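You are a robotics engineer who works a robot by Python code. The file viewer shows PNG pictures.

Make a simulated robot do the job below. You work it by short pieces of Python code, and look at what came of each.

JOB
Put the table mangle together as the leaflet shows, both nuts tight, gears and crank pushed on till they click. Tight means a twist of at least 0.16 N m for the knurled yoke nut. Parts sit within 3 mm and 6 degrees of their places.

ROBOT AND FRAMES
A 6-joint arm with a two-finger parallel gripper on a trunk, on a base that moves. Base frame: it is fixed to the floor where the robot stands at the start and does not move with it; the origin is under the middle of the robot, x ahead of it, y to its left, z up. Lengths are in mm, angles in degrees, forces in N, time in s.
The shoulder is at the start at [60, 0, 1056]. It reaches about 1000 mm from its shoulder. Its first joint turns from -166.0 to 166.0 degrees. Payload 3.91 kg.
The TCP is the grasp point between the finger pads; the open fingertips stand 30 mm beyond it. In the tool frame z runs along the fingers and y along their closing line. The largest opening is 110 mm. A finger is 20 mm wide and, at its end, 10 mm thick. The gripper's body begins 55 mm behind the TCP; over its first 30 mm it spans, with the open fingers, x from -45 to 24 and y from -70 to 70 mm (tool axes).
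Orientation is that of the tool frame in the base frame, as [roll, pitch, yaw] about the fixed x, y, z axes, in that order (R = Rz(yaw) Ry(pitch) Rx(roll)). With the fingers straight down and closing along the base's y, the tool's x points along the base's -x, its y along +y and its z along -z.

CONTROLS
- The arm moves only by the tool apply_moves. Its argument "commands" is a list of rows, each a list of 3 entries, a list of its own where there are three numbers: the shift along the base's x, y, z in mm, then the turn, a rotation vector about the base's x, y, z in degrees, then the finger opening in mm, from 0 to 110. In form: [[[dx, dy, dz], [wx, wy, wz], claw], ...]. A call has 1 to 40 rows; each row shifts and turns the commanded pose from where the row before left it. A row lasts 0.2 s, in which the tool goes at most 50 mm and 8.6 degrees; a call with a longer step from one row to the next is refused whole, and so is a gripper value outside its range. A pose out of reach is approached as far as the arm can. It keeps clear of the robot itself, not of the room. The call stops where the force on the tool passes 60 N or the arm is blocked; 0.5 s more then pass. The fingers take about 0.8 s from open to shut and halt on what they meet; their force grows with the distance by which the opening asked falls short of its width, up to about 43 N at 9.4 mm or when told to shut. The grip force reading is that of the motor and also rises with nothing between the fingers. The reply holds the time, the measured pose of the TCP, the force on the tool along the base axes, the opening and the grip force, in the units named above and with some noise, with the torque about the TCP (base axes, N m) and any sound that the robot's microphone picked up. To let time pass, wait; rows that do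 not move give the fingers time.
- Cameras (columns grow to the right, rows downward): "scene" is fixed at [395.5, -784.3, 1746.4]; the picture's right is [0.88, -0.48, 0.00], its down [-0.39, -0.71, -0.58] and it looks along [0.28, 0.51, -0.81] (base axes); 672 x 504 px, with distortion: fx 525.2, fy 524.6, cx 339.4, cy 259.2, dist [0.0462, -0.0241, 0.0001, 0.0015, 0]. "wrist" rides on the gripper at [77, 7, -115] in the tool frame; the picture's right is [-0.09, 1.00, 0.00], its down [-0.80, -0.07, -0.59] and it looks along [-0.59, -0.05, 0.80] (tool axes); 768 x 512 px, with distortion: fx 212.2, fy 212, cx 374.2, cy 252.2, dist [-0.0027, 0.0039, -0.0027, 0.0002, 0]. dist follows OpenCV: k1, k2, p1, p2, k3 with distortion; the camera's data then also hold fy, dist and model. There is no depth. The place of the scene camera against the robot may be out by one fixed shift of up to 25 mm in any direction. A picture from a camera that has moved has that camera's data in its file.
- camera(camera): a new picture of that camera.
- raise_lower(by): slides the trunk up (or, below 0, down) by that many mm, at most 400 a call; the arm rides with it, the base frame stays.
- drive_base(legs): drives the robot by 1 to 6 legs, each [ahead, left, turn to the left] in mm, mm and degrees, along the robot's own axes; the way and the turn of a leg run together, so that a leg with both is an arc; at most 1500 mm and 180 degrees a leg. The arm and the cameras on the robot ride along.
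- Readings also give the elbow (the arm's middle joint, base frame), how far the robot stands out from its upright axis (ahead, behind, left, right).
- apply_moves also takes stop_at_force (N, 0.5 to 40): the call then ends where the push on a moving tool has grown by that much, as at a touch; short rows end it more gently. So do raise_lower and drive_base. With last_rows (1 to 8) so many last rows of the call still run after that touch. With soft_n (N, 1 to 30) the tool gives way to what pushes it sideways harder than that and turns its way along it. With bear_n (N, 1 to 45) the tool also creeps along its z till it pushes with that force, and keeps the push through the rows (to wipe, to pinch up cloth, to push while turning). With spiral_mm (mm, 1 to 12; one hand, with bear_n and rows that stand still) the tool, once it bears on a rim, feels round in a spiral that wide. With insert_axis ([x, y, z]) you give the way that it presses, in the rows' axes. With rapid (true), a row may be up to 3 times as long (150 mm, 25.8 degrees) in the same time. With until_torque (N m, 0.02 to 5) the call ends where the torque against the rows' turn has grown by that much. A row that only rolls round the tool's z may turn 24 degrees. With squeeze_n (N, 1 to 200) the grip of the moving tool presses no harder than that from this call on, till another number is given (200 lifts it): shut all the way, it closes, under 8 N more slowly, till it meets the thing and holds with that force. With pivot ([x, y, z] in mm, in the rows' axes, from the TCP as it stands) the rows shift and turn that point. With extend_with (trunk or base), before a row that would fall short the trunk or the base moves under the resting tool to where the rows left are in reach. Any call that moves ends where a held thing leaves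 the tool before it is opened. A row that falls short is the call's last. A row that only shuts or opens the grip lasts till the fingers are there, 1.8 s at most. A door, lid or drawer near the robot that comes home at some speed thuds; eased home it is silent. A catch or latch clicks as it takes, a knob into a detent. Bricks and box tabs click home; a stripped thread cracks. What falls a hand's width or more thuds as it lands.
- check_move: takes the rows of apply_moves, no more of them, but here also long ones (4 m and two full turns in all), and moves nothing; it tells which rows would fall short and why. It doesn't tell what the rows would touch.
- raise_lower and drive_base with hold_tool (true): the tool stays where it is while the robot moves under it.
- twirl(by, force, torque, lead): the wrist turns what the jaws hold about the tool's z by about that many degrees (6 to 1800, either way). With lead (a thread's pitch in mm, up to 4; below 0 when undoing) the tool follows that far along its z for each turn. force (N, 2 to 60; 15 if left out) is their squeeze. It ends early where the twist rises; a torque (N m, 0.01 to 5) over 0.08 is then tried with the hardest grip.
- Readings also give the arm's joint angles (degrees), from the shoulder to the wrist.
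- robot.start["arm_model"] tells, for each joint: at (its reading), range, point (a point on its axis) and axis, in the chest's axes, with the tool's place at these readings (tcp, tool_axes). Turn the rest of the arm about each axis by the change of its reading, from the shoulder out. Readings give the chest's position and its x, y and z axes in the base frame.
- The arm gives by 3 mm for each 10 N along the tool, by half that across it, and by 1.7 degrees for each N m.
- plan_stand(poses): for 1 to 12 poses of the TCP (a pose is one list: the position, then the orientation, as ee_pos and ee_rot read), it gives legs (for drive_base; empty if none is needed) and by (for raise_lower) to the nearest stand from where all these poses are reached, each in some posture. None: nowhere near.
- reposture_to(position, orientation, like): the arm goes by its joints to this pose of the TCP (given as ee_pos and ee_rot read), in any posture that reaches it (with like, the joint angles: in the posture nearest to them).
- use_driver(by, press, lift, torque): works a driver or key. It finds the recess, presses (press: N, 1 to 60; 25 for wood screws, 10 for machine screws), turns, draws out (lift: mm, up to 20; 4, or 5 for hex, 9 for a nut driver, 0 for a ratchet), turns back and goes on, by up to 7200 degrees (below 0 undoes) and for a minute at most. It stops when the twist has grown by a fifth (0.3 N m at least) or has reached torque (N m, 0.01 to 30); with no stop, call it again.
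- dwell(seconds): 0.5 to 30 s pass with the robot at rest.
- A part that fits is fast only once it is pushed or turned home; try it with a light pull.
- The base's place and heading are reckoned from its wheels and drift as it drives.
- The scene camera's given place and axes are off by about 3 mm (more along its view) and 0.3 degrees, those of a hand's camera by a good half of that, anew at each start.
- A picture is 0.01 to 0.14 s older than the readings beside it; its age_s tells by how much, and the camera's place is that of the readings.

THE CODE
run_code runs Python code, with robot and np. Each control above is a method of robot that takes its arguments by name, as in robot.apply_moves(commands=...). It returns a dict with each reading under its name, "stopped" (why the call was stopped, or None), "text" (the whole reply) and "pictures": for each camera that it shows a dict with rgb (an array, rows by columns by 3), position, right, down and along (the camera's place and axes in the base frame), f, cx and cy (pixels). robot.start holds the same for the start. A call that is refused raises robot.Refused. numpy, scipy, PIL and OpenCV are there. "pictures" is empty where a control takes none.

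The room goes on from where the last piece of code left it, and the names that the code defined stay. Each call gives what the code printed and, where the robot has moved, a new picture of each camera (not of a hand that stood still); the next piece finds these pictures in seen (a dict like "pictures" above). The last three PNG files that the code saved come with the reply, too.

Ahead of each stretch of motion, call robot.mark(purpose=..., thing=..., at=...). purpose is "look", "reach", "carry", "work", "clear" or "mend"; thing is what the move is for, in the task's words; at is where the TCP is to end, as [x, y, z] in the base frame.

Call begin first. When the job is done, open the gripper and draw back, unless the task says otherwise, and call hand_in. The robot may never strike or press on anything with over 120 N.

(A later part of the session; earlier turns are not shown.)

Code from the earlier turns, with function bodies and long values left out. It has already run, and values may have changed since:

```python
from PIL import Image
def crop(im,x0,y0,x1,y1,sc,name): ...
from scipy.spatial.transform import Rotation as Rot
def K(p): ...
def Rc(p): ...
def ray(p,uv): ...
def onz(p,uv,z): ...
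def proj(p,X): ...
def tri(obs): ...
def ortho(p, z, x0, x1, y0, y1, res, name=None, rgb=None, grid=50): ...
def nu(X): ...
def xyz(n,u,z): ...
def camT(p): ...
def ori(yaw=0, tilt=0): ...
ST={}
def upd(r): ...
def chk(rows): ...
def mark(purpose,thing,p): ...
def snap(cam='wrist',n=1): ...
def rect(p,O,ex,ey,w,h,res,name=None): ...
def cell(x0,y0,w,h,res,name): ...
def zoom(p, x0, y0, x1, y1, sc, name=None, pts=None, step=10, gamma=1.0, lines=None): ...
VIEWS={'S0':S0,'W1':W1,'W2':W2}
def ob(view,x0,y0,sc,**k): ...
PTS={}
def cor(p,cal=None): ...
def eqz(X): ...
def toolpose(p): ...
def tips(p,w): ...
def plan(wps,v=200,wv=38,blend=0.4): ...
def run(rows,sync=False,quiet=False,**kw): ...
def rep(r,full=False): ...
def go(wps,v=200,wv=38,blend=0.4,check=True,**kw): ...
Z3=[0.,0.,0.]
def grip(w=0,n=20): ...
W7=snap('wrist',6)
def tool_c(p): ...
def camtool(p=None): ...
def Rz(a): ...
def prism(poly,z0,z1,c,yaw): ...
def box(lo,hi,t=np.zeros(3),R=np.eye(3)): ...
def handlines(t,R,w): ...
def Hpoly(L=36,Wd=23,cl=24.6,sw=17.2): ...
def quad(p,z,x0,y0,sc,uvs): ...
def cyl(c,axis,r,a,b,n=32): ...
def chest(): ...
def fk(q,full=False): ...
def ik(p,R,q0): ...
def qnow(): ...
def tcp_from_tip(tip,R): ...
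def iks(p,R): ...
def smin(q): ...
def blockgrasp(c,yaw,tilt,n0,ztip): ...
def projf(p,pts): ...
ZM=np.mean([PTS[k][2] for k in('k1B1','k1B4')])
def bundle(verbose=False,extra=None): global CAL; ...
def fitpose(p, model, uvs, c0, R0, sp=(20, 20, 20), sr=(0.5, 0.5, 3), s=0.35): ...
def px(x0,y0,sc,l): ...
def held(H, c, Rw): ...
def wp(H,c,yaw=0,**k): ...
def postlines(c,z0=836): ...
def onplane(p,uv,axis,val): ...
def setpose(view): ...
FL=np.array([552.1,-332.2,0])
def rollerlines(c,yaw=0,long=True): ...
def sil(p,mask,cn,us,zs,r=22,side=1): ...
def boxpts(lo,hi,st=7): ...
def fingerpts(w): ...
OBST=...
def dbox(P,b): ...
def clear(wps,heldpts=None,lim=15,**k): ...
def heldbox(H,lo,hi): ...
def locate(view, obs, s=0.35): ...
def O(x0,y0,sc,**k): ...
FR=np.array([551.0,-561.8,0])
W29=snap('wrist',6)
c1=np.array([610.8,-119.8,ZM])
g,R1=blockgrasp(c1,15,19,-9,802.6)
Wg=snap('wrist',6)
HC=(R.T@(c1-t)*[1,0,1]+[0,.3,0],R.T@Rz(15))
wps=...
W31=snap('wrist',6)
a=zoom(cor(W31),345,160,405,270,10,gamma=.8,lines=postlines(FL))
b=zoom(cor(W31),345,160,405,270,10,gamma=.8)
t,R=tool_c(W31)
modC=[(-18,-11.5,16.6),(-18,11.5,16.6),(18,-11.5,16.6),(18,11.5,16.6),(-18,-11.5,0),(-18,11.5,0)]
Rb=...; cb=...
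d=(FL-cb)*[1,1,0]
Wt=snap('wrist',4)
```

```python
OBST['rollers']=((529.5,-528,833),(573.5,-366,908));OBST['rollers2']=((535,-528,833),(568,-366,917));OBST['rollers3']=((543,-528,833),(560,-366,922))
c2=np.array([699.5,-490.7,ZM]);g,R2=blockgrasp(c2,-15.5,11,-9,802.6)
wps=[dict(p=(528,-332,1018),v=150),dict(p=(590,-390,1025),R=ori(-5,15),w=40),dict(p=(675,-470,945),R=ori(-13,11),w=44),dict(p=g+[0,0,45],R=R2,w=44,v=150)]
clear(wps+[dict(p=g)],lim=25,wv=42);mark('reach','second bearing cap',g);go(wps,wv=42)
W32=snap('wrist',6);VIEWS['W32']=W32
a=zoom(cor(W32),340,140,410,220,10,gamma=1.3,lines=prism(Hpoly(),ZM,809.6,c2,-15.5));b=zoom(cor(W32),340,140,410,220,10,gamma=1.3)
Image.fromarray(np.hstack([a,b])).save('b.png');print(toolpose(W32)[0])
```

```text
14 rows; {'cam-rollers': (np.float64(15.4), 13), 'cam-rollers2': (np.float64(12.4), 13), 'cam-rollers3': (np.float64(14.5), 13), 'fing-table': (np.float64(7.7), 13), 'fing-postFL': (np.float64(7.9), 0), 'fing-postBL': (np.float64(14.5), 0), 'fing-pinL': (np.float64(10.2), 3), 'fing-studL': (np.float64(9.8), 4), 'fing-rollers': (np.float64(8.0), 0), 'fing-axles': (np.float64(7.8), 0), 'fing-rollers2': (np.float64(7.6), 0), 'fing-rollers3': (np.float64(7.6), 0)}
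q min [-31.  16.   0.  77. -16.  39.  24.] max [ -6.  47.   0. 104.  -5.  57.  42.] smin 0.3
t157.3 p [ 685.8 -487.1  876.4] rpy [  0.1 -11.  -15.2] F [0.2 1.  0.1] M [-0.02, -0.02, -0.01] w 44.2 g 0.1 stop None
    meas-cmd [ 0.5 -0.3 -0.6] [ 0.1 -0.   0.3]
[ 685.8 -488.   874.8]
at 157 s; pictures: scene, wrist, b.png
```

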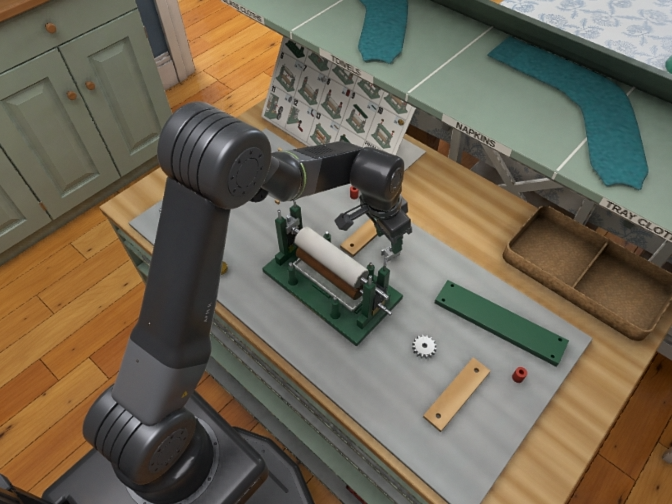

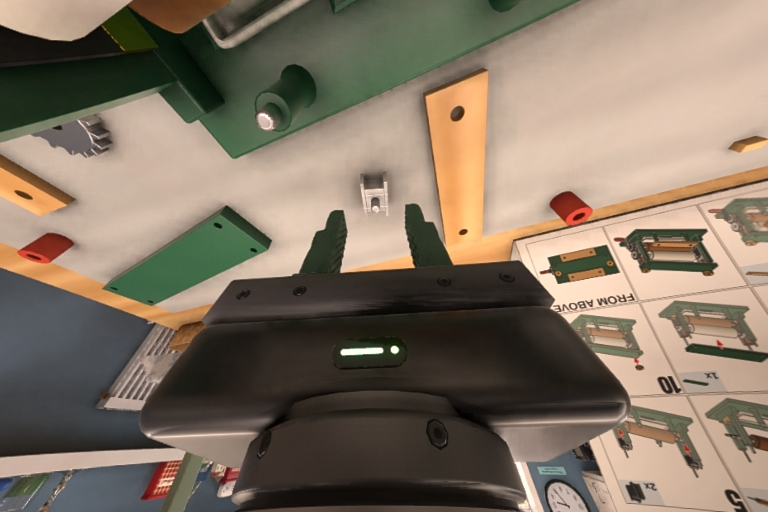

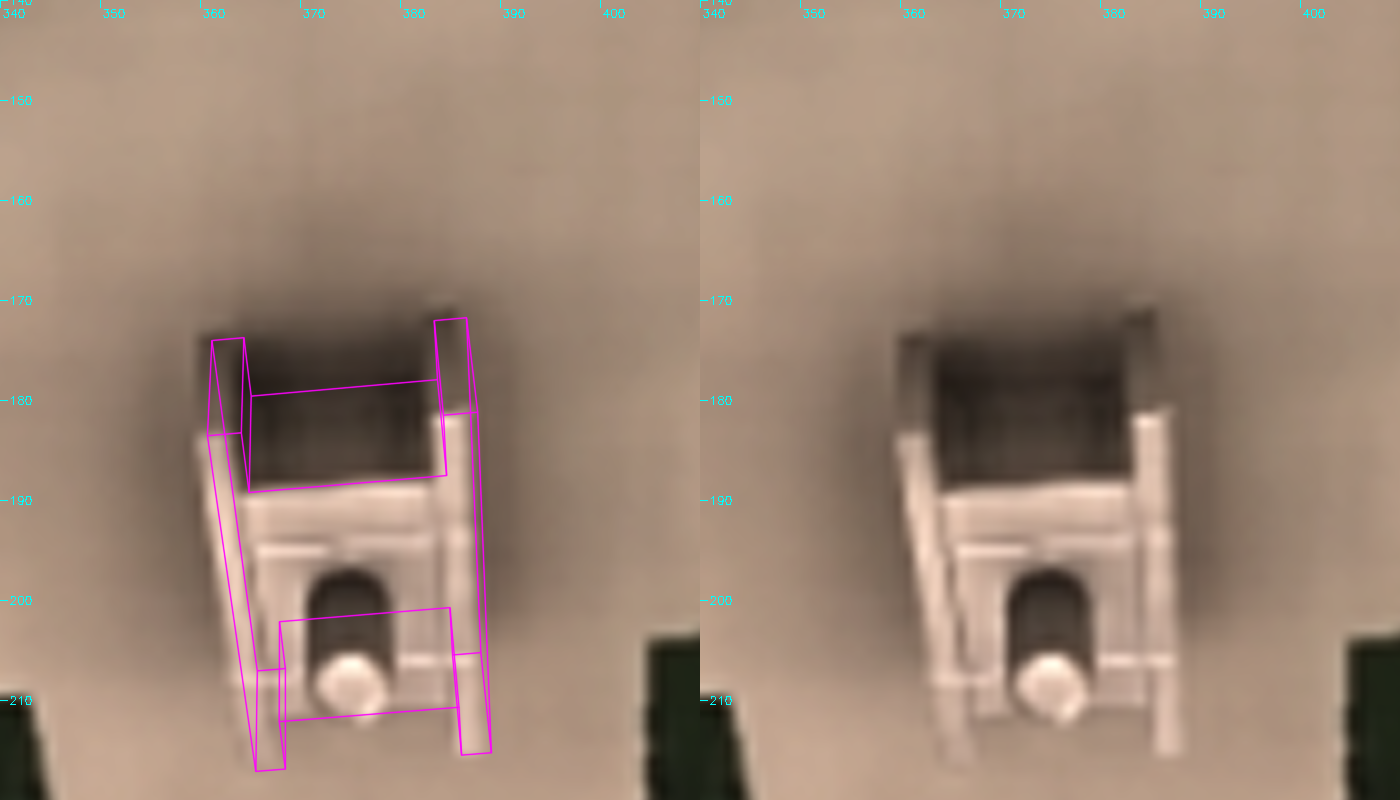

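```python
c2=np.array([699.3,-491.2,ZM]);g,R2=blockgrasp(c2,-15.3,11,-9,803.4)
go([dict(p=g,R=R2,v=70,w=38)],blend=0.3)
grip(0,35)
Wg=snap('wrist',6)
t,R=toolpose(Wg);t=(t+ST['p'])/2;HC2=(R.T@(c2-t)*[1,0,1]+[0,.3,0],R.T@Rz(-15.3));print(t,HC2[0])
wps=[wp(HC2,(698,-491,850),-15),wp(HC2,(645,-515,985),-8),wp(HC2,FR+[22,8,1000],0,v=160),wp(HC2,FR+[0,0,994],0,v=70),wp(HC2,FR+[0,0,949],0,v=70)]
clear(wps,heldbox(HC2,(-18,-11.5,0),(18,11.5,16.5)),lim=15,wv=42)
mark('carry','second bearing cap',held(HC2,FR+[0,0,899.8],np.eye(3))[0])
go(wps,wv=42)
W33=snap('wrist',6);VIEWS['W33']=W33
a=zoom(cor(W33),345,160,405,270,10,gamma=.8,lines=postlines(FR));b=zoom(cor(W33),345,160,405,270,10,gamma=.8)
Image.fromarray(np.hstack([a,b])).save('a.png')
zoom(cor(W33),170,0,740,280,2.7,'b.png',step=20,pts=[PTS[k] for k in PTS if k[:2] not in('tr','k1','c1')])
print(toolpose(W33)[0])
```

```text
t158.8 p [ 684.4 -489.1  831.8] rpy [ -0.1 -10.8 -15.3] F [0.3 0.5 0. ] M [0.01, -0.0, -0.02] w 39.3 g 0.1 stop None
    meas-cmd [-0.7 -1.8 -1. ] [-0.   0.2 -0. ]
t160.6 p [ 685.6 -489.4  831.9] rpy [ -0.2 -10.4 -15.2] F [ 0.4 -0.  -0.2] M [-0.02, 0.01, -0.02] w 22.2 g 33.9 stop None
    mean force: [-0.08, 0.33, -0.15]
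    meas-cmd [ 0.8 -1.5 -0.6] [-0.   0.6  0.1]
[ 685.9 -489.1  831.9] [-6.2  0.3 40.5]
15 rows; {'fing-table': (np.float64(12.9), 0), 'fing-postFR': (np.float64(14.6), 14), 'fing-pinR': (np.float64(7.6), 13), 'held-table': (np.float64(5.5), 0), 'held-postFR': (np.float64(7.0), 14), 'held-postBR': (np.float64(7.0), 14), 'held-pinR': (np.float64(-0.0), 14), 'held-studR': (np.float64(0.0), 11)}
q min [-6. 16.  0. 78. -6. 44. -3.] max [ 3. 46.  0. 95.  0. 65. 25.] smin 0.39
t164.2 p [ 536.8 -563.8  988.7] rpy [ -0.2 -10.7   0.1] F [ 1.2  0.8 -0.8] M [0.01, -0.03, 0.02] w 22.2 g 33.8 stop None
    meas-cmd [-0.8 -1.9  1. ] [ 0.  -0.2  0.1]
[ 537.4 -563.8  988.8]
at 164 s; pictures: scene, wrist, a.png, b.png
```

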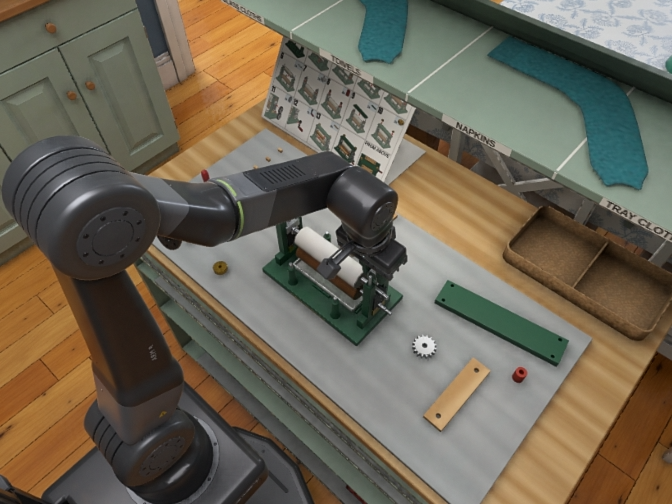

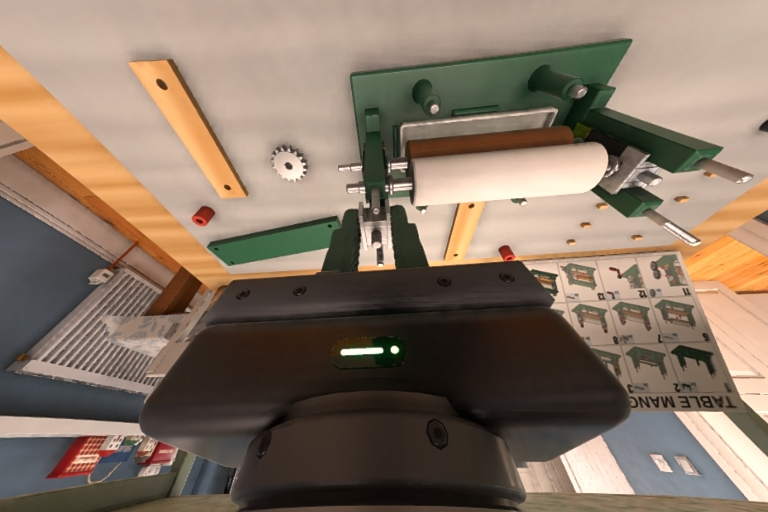

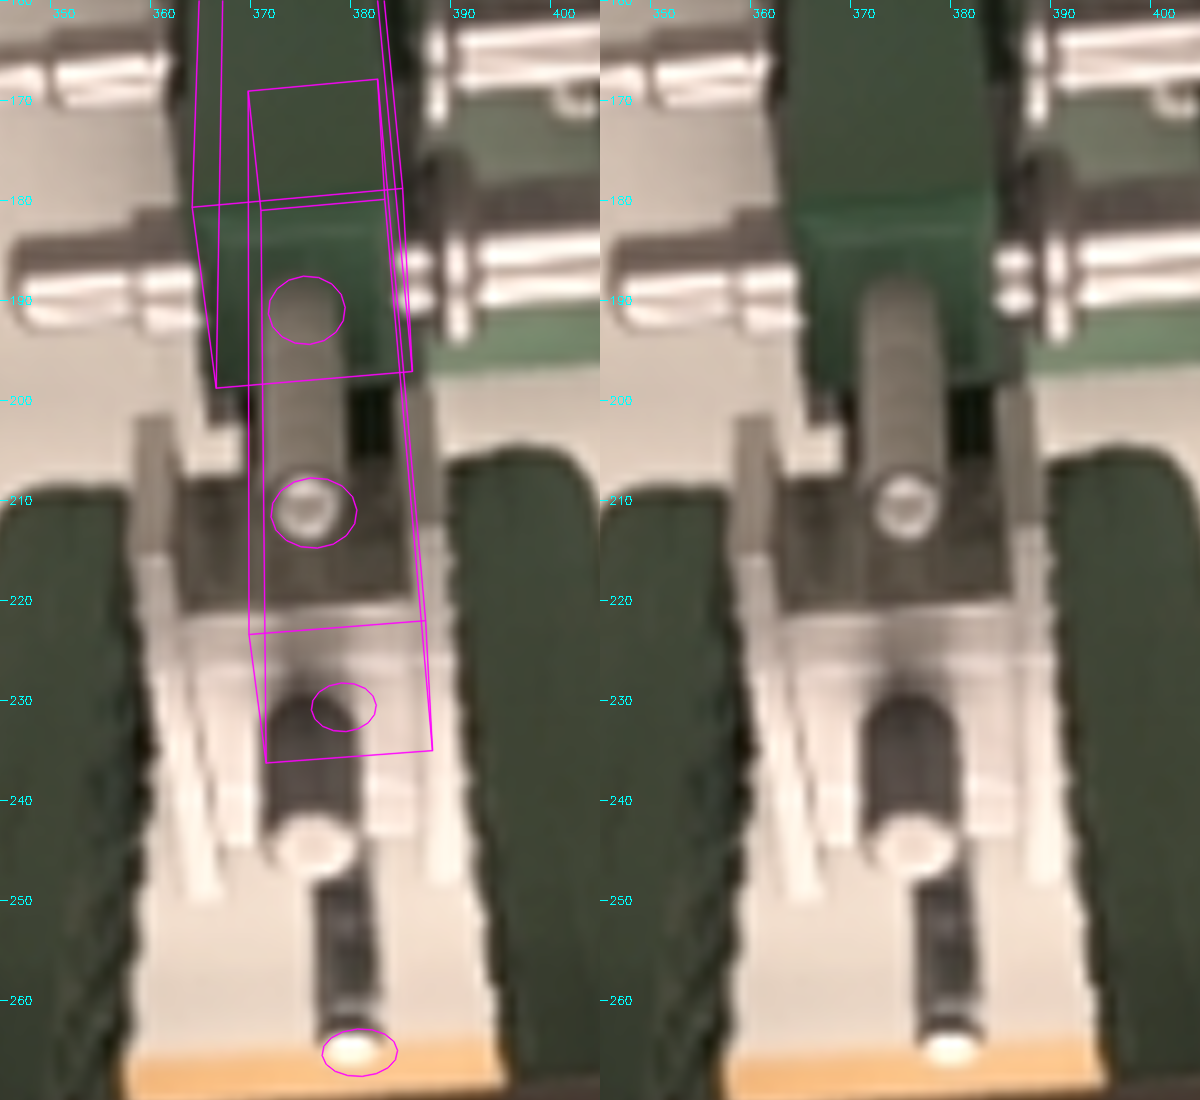

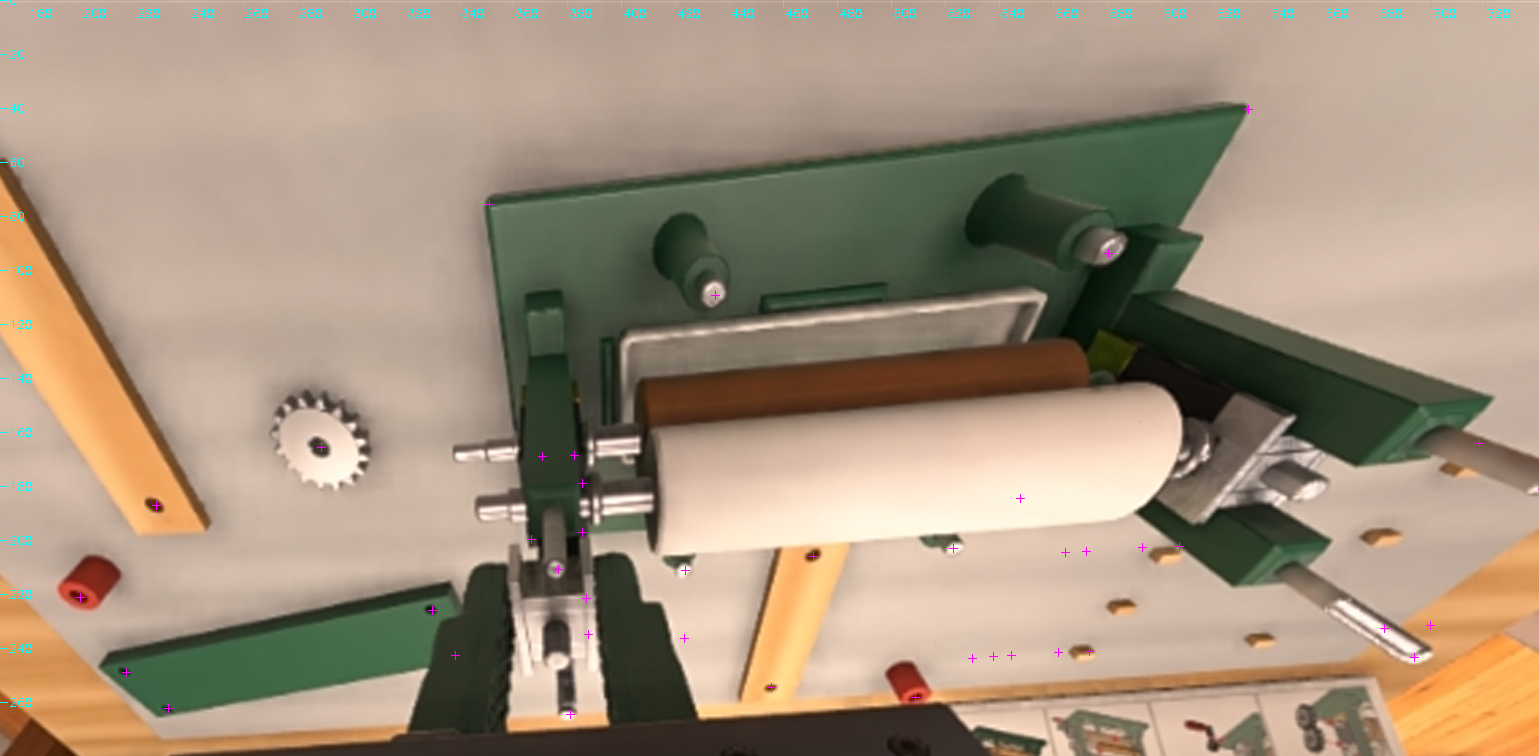

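```python
locate(W33,{**O(345,160,10,pinFR=(306,508),studBR=(350,1050)),**O(170,0,2.7,pegFR=(713,293),pegFL=(1109,249),pegBR=(683,570),pegBL=(951,549),gear2=(319,446),b2B=(154,505),b1F=(812,555),red2=(80,597))})
t,R=tool_c(W33)
cb,Rb=fitpose(cor(W33),modC,px(345,160,10,[(133,556),(446,527),(188,903),(470,885),(133,415),(433,391)]),t+R@HC2[0],R@HC2[1],sp=(.7,.7,.7))
print(cb,t+R@HC2[0],Rot.from_matrix(Rb).as_euler('xyz',degrees=True))
d=(FR-cb)*[1,1,0];print(d)
mark('work','second bearing cap',t+d-[0,0,cb[2]-899.8])
r=go([dict(d=(d[0]*.8,d[1]*.7,-3),v=12),dict(d=(0,0,-10),v=15),dict(d=(0,0,-(cb[2]-13-897.5)),v=22)],blend=0.2,stop_at_force=8)
```

```text
dv [0.42, 0.91, -0.62, -0.06, -0.06, 0.04] res [0.2 0.4 0.2 0.7 0.3 1.  0.2 0.  0.4 0.8]
fit d [-0.04, -0.16, 0.79, -0.08, -0.13, 0.27] res px [0.7 0.3 0.4 0.6 0.6 0.4]
[ 551.6 -563.1  950.5] [ 551.7 -562.9  949.7] [-0.1 -0.6  0.2]
[-0.6  1.3 -0. ]
t167.8 p [ 535.6 -560.8  941.3] rpy [ -0.2 -10.7   0. ] F [-0.4  0.7  1.9] M [0.0, 0.04, 0.03] w 22.2 g 33.8 stop stopped in row 15: the force on the tool changed by as much as was asked; the commanded pose now lies on the row's line, as far along as the tool got
    stopped in row 15: the force on the tool changed by as much as was asked; the commanded pose now lies on the row's line, as far along as the tool got
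    meas-cmd [-1.1  1.   6.2] [ 0.  -0.1 -0.1]
at 168 s; pictures: scene, wrist
```

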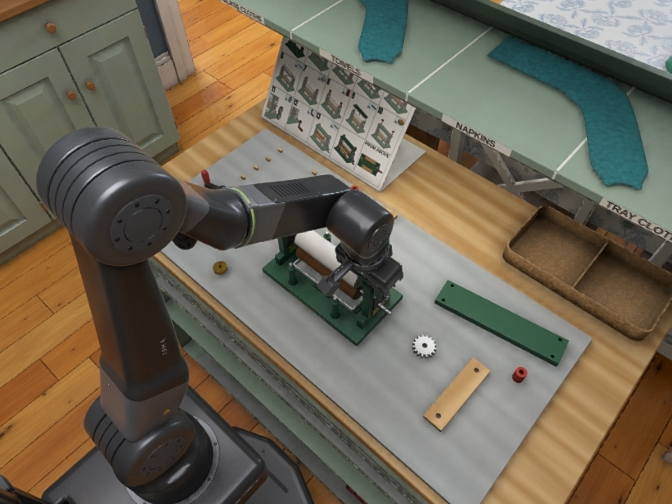

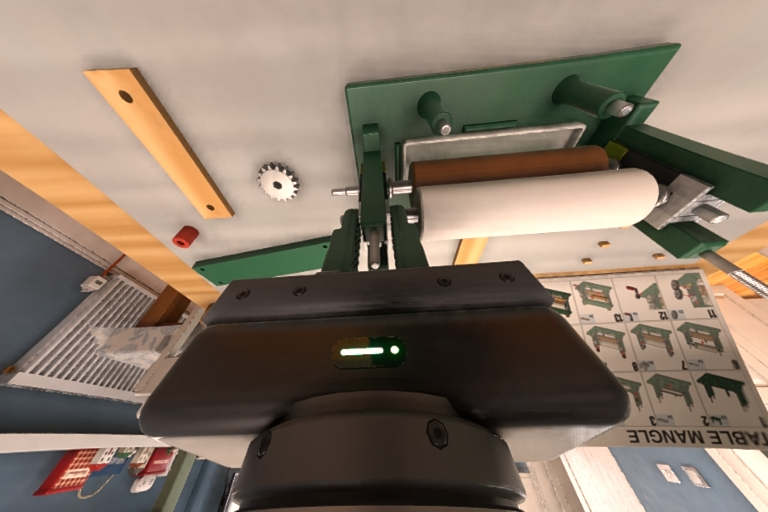

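```python
mark('clear','second bearing cap',(530,-562,1020))
run([[Z3,Z3,32.]])
Wt=snap('wrist',4);zoom(cor(Wt),330,150,420,270,8,'c.png',gamma=.6)
r2=PTS['red2'];g=np.array([r2[0],r2[1],837.]);print(g)
wps=[dict(p=(533,-561,1016),v=150),dict(p=(560,-640,1020),R=ori(0,7),w=38),dict(p=(620,-820,930),R=ori(0,0),w=42),dict(p=g+[0,0,42],v=150)]
clear(wps,lim=12);mark('reach','red rubber buffer',g);go(wps)
W34=snap('wrist',6);VIEWS['W34']=W34
a=zoom(cor(W34),340,150,410,230,10,lines=cyl((r2[0],r2[1],0),(0,0,1),10,ZM,r2[2])+cyl((r2[0],r2[1],0),(0,0,1),4.7,r2[2],r2[2]));b=zoom(cor(W34),340,150,410,230,10)
Image.fromarray(np.hstack([a,b])).save('b.png');print(toolpose(W34)[0])
```

```text
t168.6 p [ 536.3 -560.3  940. ] rpy [ -0.1 -10.7   0. ] F [ 0.9 -0.1 -0.4] M [0.04, 0.01, 0.02] w 32.2 g 0.1 stop None
    mean force: [-0.18, -0.53, 0.79]
    meas-cmd [ 0.7  0.5 -1.3] [0.1 0.  0. ]
[ 632.3 -850.4  837. ]
14 rows; {'fing-postFR': (np.float64(7.0), 0), 'fing-pinR': (np.float64(8.1), 3), 'fing-rollers': (np.float64(8.5), 0), 'fing-axles': (np.float64(10.1), 0), 'fing-rollers2': (np.float64(6.7), 0), 'fing-rollers3': (np.float64(6.7), 0)}
q min [  3.  18.   0.  54.  -0.  49. -30.] max [30. 55.  0. 98.  2. 73. -3.] smin 0.4
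t172.4 p [ 632.9 -851.9  877.9] rpy [0.  0.  0.2] F [-0.6  0.2  0. ] M [0.01, -0.01, -0.03] w 41.4 g 0.0 stop None
    meas-cmd [ 0.6 -1.6 -1.1] [0.  0.  0.2]
[ 635.5 -850.9  877.6]
at 172 s; pictures: scene, wrist, c.png, b.png
```

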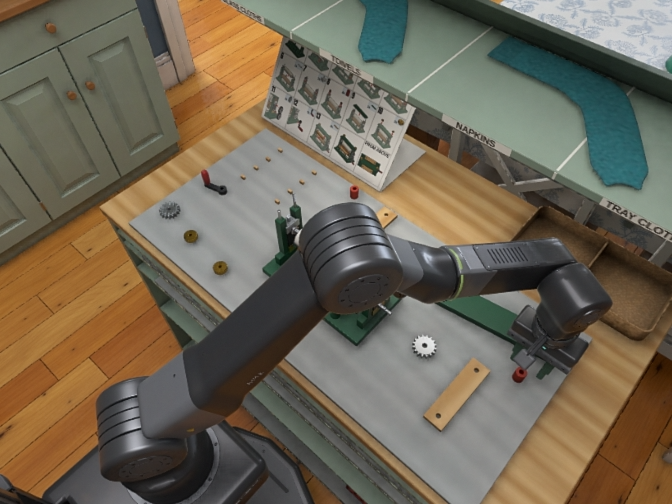

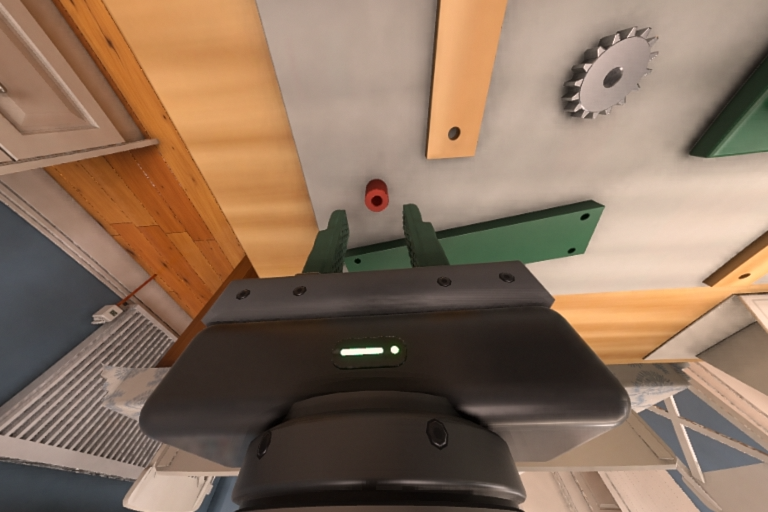

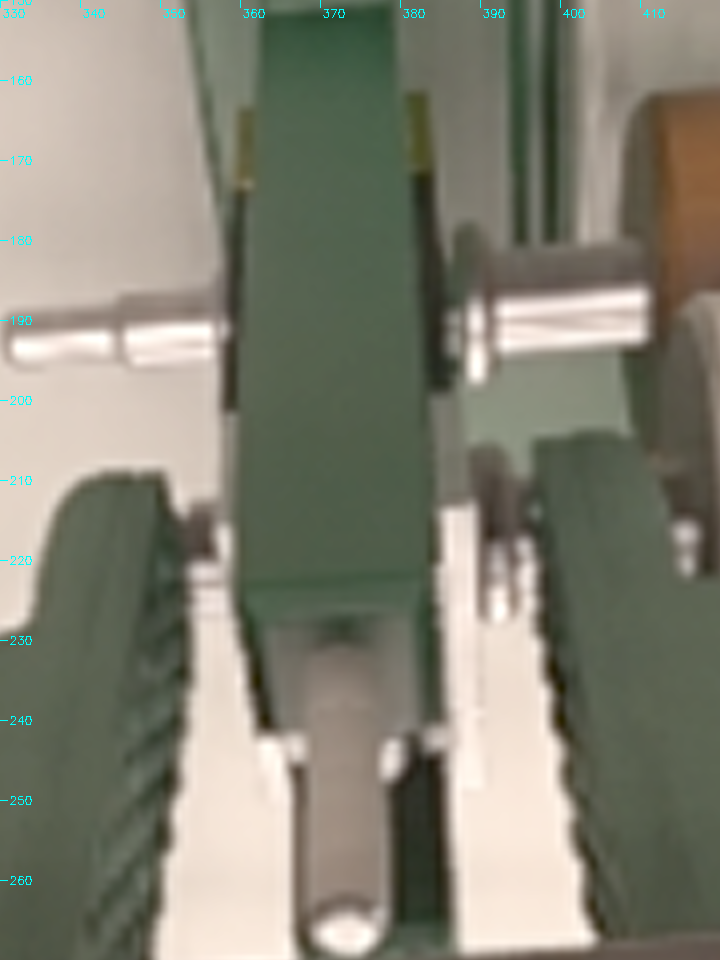

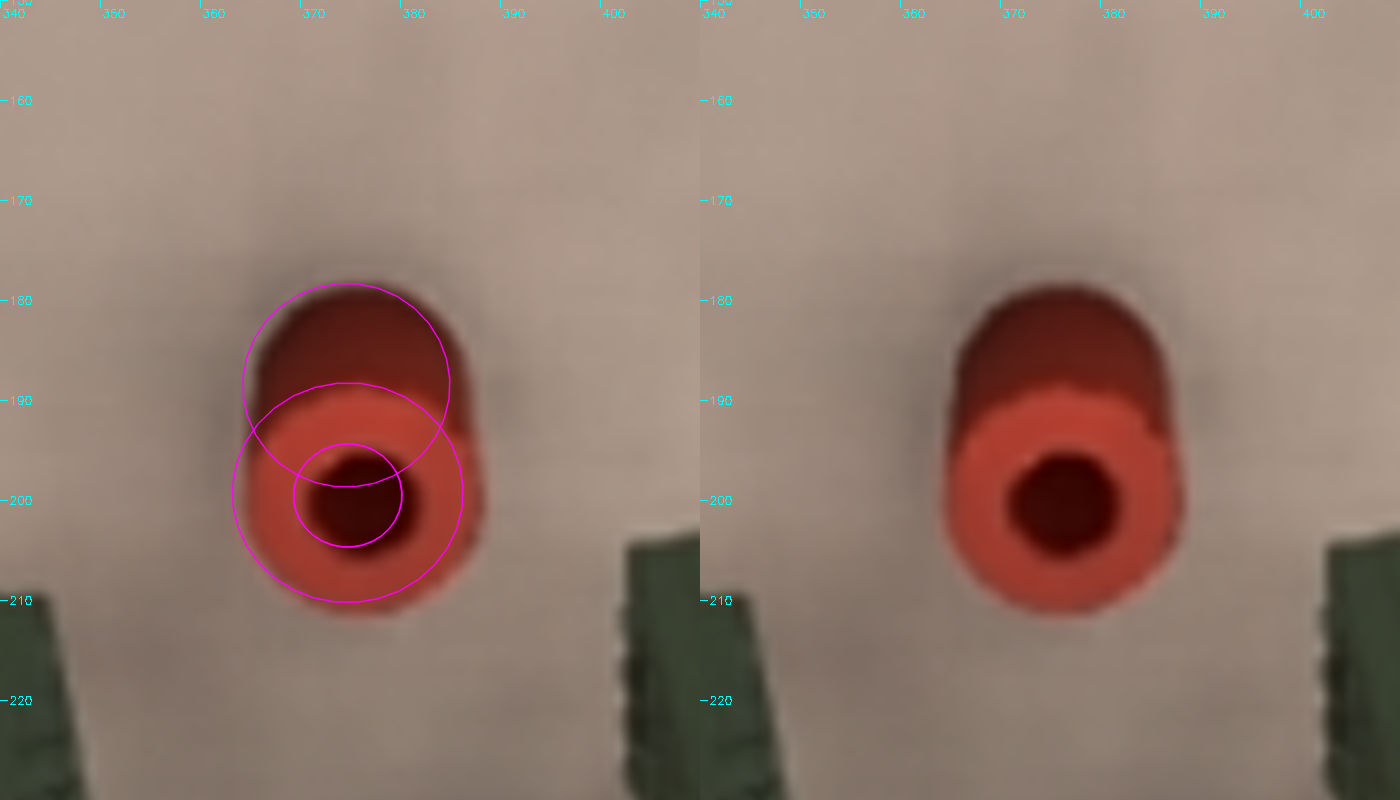

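```python
c=cor(W34);X=onz(c,(340+365/10,150+504/10),r2[2]);t,R=toolpose(W34);print(X,t,ST['cp'],r2[2])
d=X-t
go([dict(d=(d[0]*.7,d[1]*.7,837-ST['cp'][2]),v=70,w=36)],blend=0.3)
grip(0,25)
zg=ST['p'][2];dz=zg-ZM
wps=[dict(d=(0,0,40)),dict(p=(575,-660,985+dz)),dict(p=(FR[0],FR[1]-18,995+dz),v=160),dict(p=(FR[0],FR[1],988+dz),v=70),dict(p=(FR[0],FR[1],936+dz),v=70)]
clear(wps,boxpts((-10,-10,dz-27),(10,10,dz),5))
mark('carry','red rubber buffer',(FR[0],FR[1],916.4+dz));go(wps)
W35=snap('wrist',6);VIEWS['W35']=W35
a=zoom(cor(W35),345,160,405,270,10,gamma=.8,lines=postlines(FR)+cyl((FR[0],FR[1],0),(0,0,1),4,916.4,929));b=zoom(cor(W35),345,160,405,270,10,gamma=.8)
Image.fromarray(np.hstack([a,b])).save('a.png')
zoom(cor(W35),170,0,740,280,2.7,'b.png',step=20,pts=[PTS[k] for k in PTS if k[:2] not in('tr','k1','c1')])
print(toolpose(W35)[0],dz)
```

```text
[ 633.2 -848.9  819.3] [ 635.5 -850.9  877.6] [ 632.5 -850.9  878.6] 819.3209994669343
t173.7 p [ 632.9 -849.6  834. ] rpy [0.2 0.3 0.1] F [-0.  -0.6  0.6] M [0.01, -0.03, 0.0] w 36.5 g 0.0 stop None
    meas-cmd [ 2. -0. -3.] [0.2 0.3 0. ]
t174.9 p [ 632.9 -849.2  834. ] rpy [0.  0.1 0.3] F [ 0.2 -0.7 -0.3] M [-0.03, 0.01, 0.01] w 20.0 g 24.6 stop None
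    mean force: [0.12, -0.03, -0.03]
    meas-cmd [ 1.3  0.4 -2. ] [-0.1 -0.   0.2]
17 rows; {'fing-postFR': (np.float64(6.0), 16), 'fing-postBR': (np.float64(6.0), 16), 'fing-pinR': (np.float64(10.4), 14), 'fing-studR': (np.float64(10.5), 13), 'held-table': (np.float64(6.6), 0), 'held-postFR': (np.float64(2.9), 15), 'held-postBR': (np.float64(3.1), 16), 'held-pinR': (np.float64(7.9), 13), 'held-studR': (np.float64(8.0), 14)}
q min [  3.  22.   0.  56.  -0.  68. -30.] max [30. 57.  0. 87. -0. 77. -3.] smin 0.42
t178.6 p [ 549.6 -561.1  977.8] rpy [-0.1  0.1  0.3] F [ 0.5  0.  -0.5] M [0.01, -0.01, 0.01] w 20.0 g 24.8 stop None
    meas-cmd [-1.4  0.7  0.9] [-0.1 -0.   0.1]
[ 550.4 -561.9  977.5] 40.85918467654756
at 179 s; pictures: scene, wrist, a.png, b.png
```

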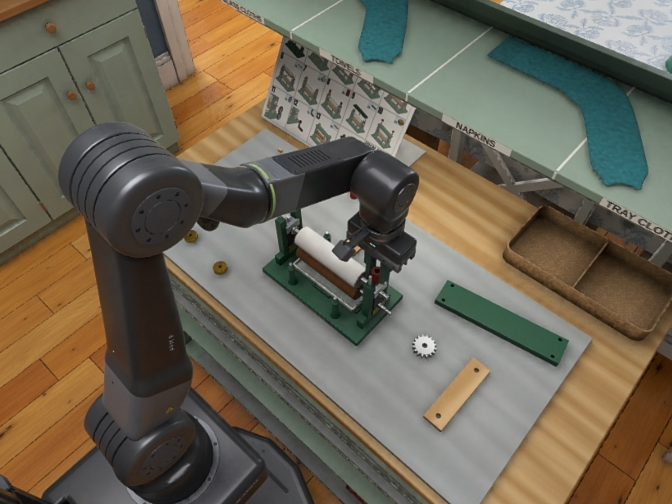

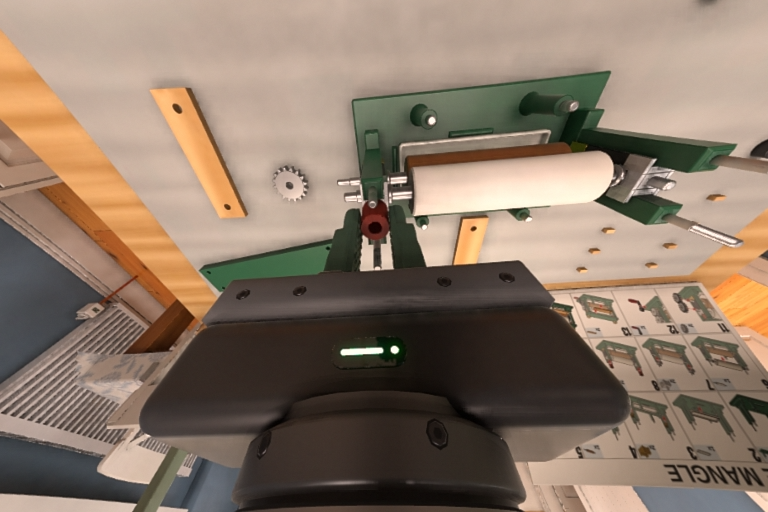

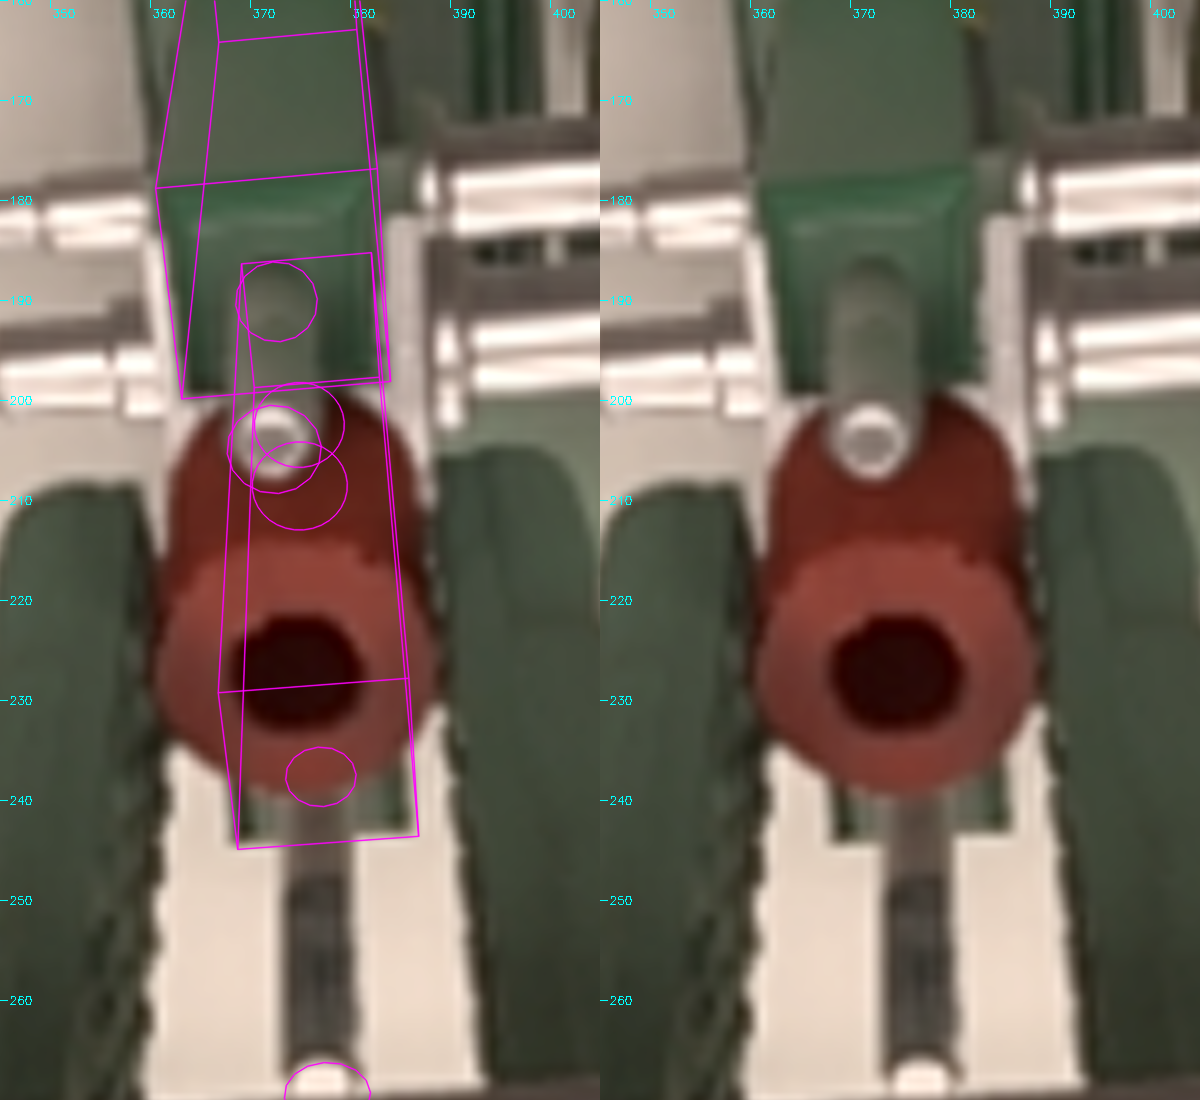

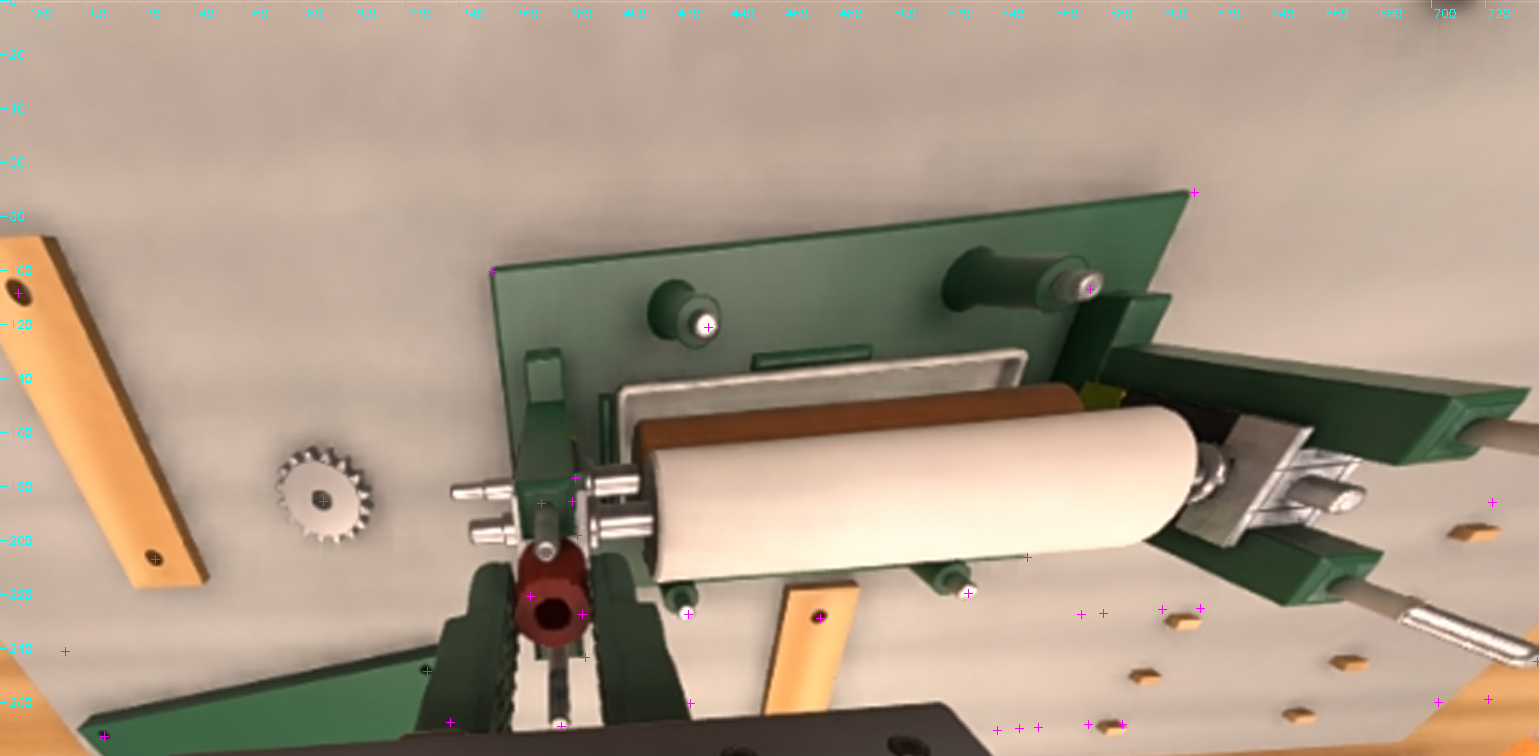

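```python
locate(W35,{**O(345,160,10,pinFR=(272,442),studBR=(321,1086)),**O(170,0,2.7,pegFR=(706,325),pegFL=(1089,286),pegBR=(687,613),pegBL=(967,592),gear2=(322,500),b2B=(154,558),b1F=(819,617),b2F=(19,292))})
t,R=tool_c(W35);X=onz(cor(W35),(345+297/10,160+673/10),t[2]-dz+26.8);print(t,X)
d=(FR-X)*[1,1,0];print(d)
mark('work','red rubber buffer',(FR[0],FR[1],916.4+dz))
r=go([dict(d=(d[0]*.8,d[1]*.8,-3),v=12),dict(d=(0,0,-20),v=12)],blend=0.2,stop_at_force=7)
print('bottom',ST['p'][2]-dz)
```

```text
dv [0.2, 0.5, 0.31, -0.04, -0.04, 0.0] res [0.2 0.3 0.3 0.4 0.  0.2 0.1 0.1 0.2 0.5]
[ 550.7 -561.5  977.9] [ 549.5 -561.5  963.8]
[ 1.5 -0.3 -0. ]
t181.3 p [ 552.2 -562.1  959.7] rpy [-0.1  0.   0.3] F [ 1.3 -0.2  2.2] M [-0.01, -0.05, -0.02] w 20.0 g 24.8 stop stopped in row 11: the force on the tool changed by as much as was asked; the commanded pose now lies on the row's line, as far along as the tool got
    stopped in row 11: the force on the tool changed by as much as was asked; the commanded pose now lies on the row's line, as far along as the tool got
    meas-cmd [ 0.5 -0.3  5.5] [-0.1 -0.1  0.1]
bottom 918.8408153234525
at 181 s; pictures: scene, wrist
```

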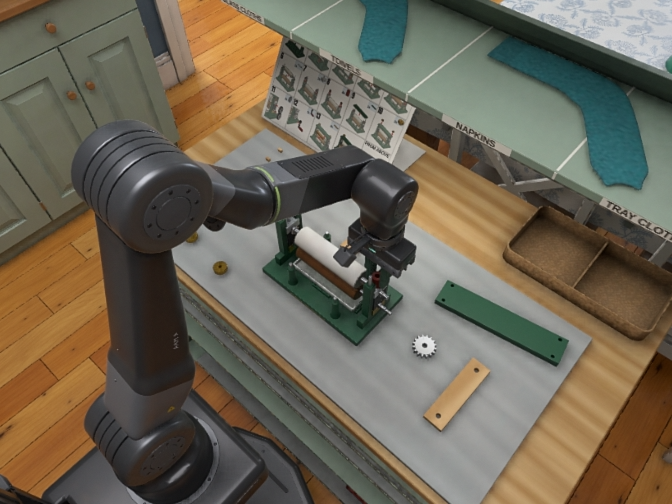

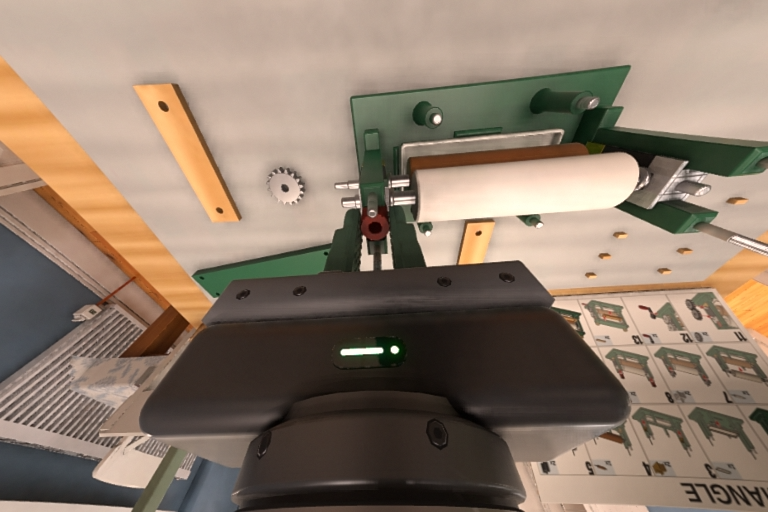

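```python
mark('clear','red rubber buffer',(551,-562,1020))
run([[Z3,Z3,32.]])
r1=PTS['red1'];g=np.array([r1[0],r1[1],836.]);print(g)
wps=[dict(p=(552,-562,1020),v=150),dict(p=(615,-490,1010),w=38),dict(p=(680,-385,890),w=42),dict(p=g+[-8,-5,40],v=170),dict(p=g+[0,0,32],v=100)]
clear(wps,lim=30);mark('reach','second red rubber buffer',g);go(wps)
W36=snap('wrist',6);VIEWS['W36']=W36
a=zoom(cor(W36),340,160,410,240,10,lines=cyl((r1[0],r1[1],0),(0,0,1),10.5,ZM,r1[2])+cyl((r1[0],r1[1],0),(0,0,1),5,r1[2],r1[2]));b=zoom(cor(W36),340,160,410,240,10)
Image.fromarray(np.hstack([a,b])).save('b.png');print(toolpose(W36)[0])
```

```text
t182.7 p [ 550.9 -562.4  960.5] rpy [-0.1  0.   0.3] F [0.8 0.2 0.1] M [-0.01, -0.03, 0.0] w 32.0 g 0.1 stop None
    mean force: [-0.21, 0.04, 0.6]
    meas-cmd [-1.4 -0.4  0.8] [0. 0. 0.]
[ 779.4 -316.6  836. ]
15 rows; {'fing-postFR': (np.float64(8.2), 0), 'fing-postBR': (np.float64(7.8), 0), 'fing-pinR': (np.float64(15.1), 0), 'fing-studR': (np.float64(1.1), 3), 'fing-rollers': (np.float64(27.0), 0), 'fing-axles': (np.float64(27.7), 0), 'fing-rollers2': (np.float64(18.6), 0), 'fing-rollers3': (np.float64(14.3), 0), 'wrist-shelf': (np.float64(16.6), 11), 'fore-shelf': (np.float64(15.6), 13)}
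q min [-18.  24.   0.  42.  -0.  66.  -3.] max [ 3. 61.  0. 88. -0. 77. 18.] smin 0.36
t186.6 p [ 777.4 -314.3  868. ] rpy [-0.2  0.1  0.2] F [-0.1 -0.4 -0.4] M [0.01, 0.03, 0.01] w 40.8 g 0.2 stop None
    meas-cmd [-2.   2.3  0. ] [-0.1  0.1 -0.1]
[ 778.6 -316.   867.7]
at 187 s; pictures: scene, wrist, b.png
```

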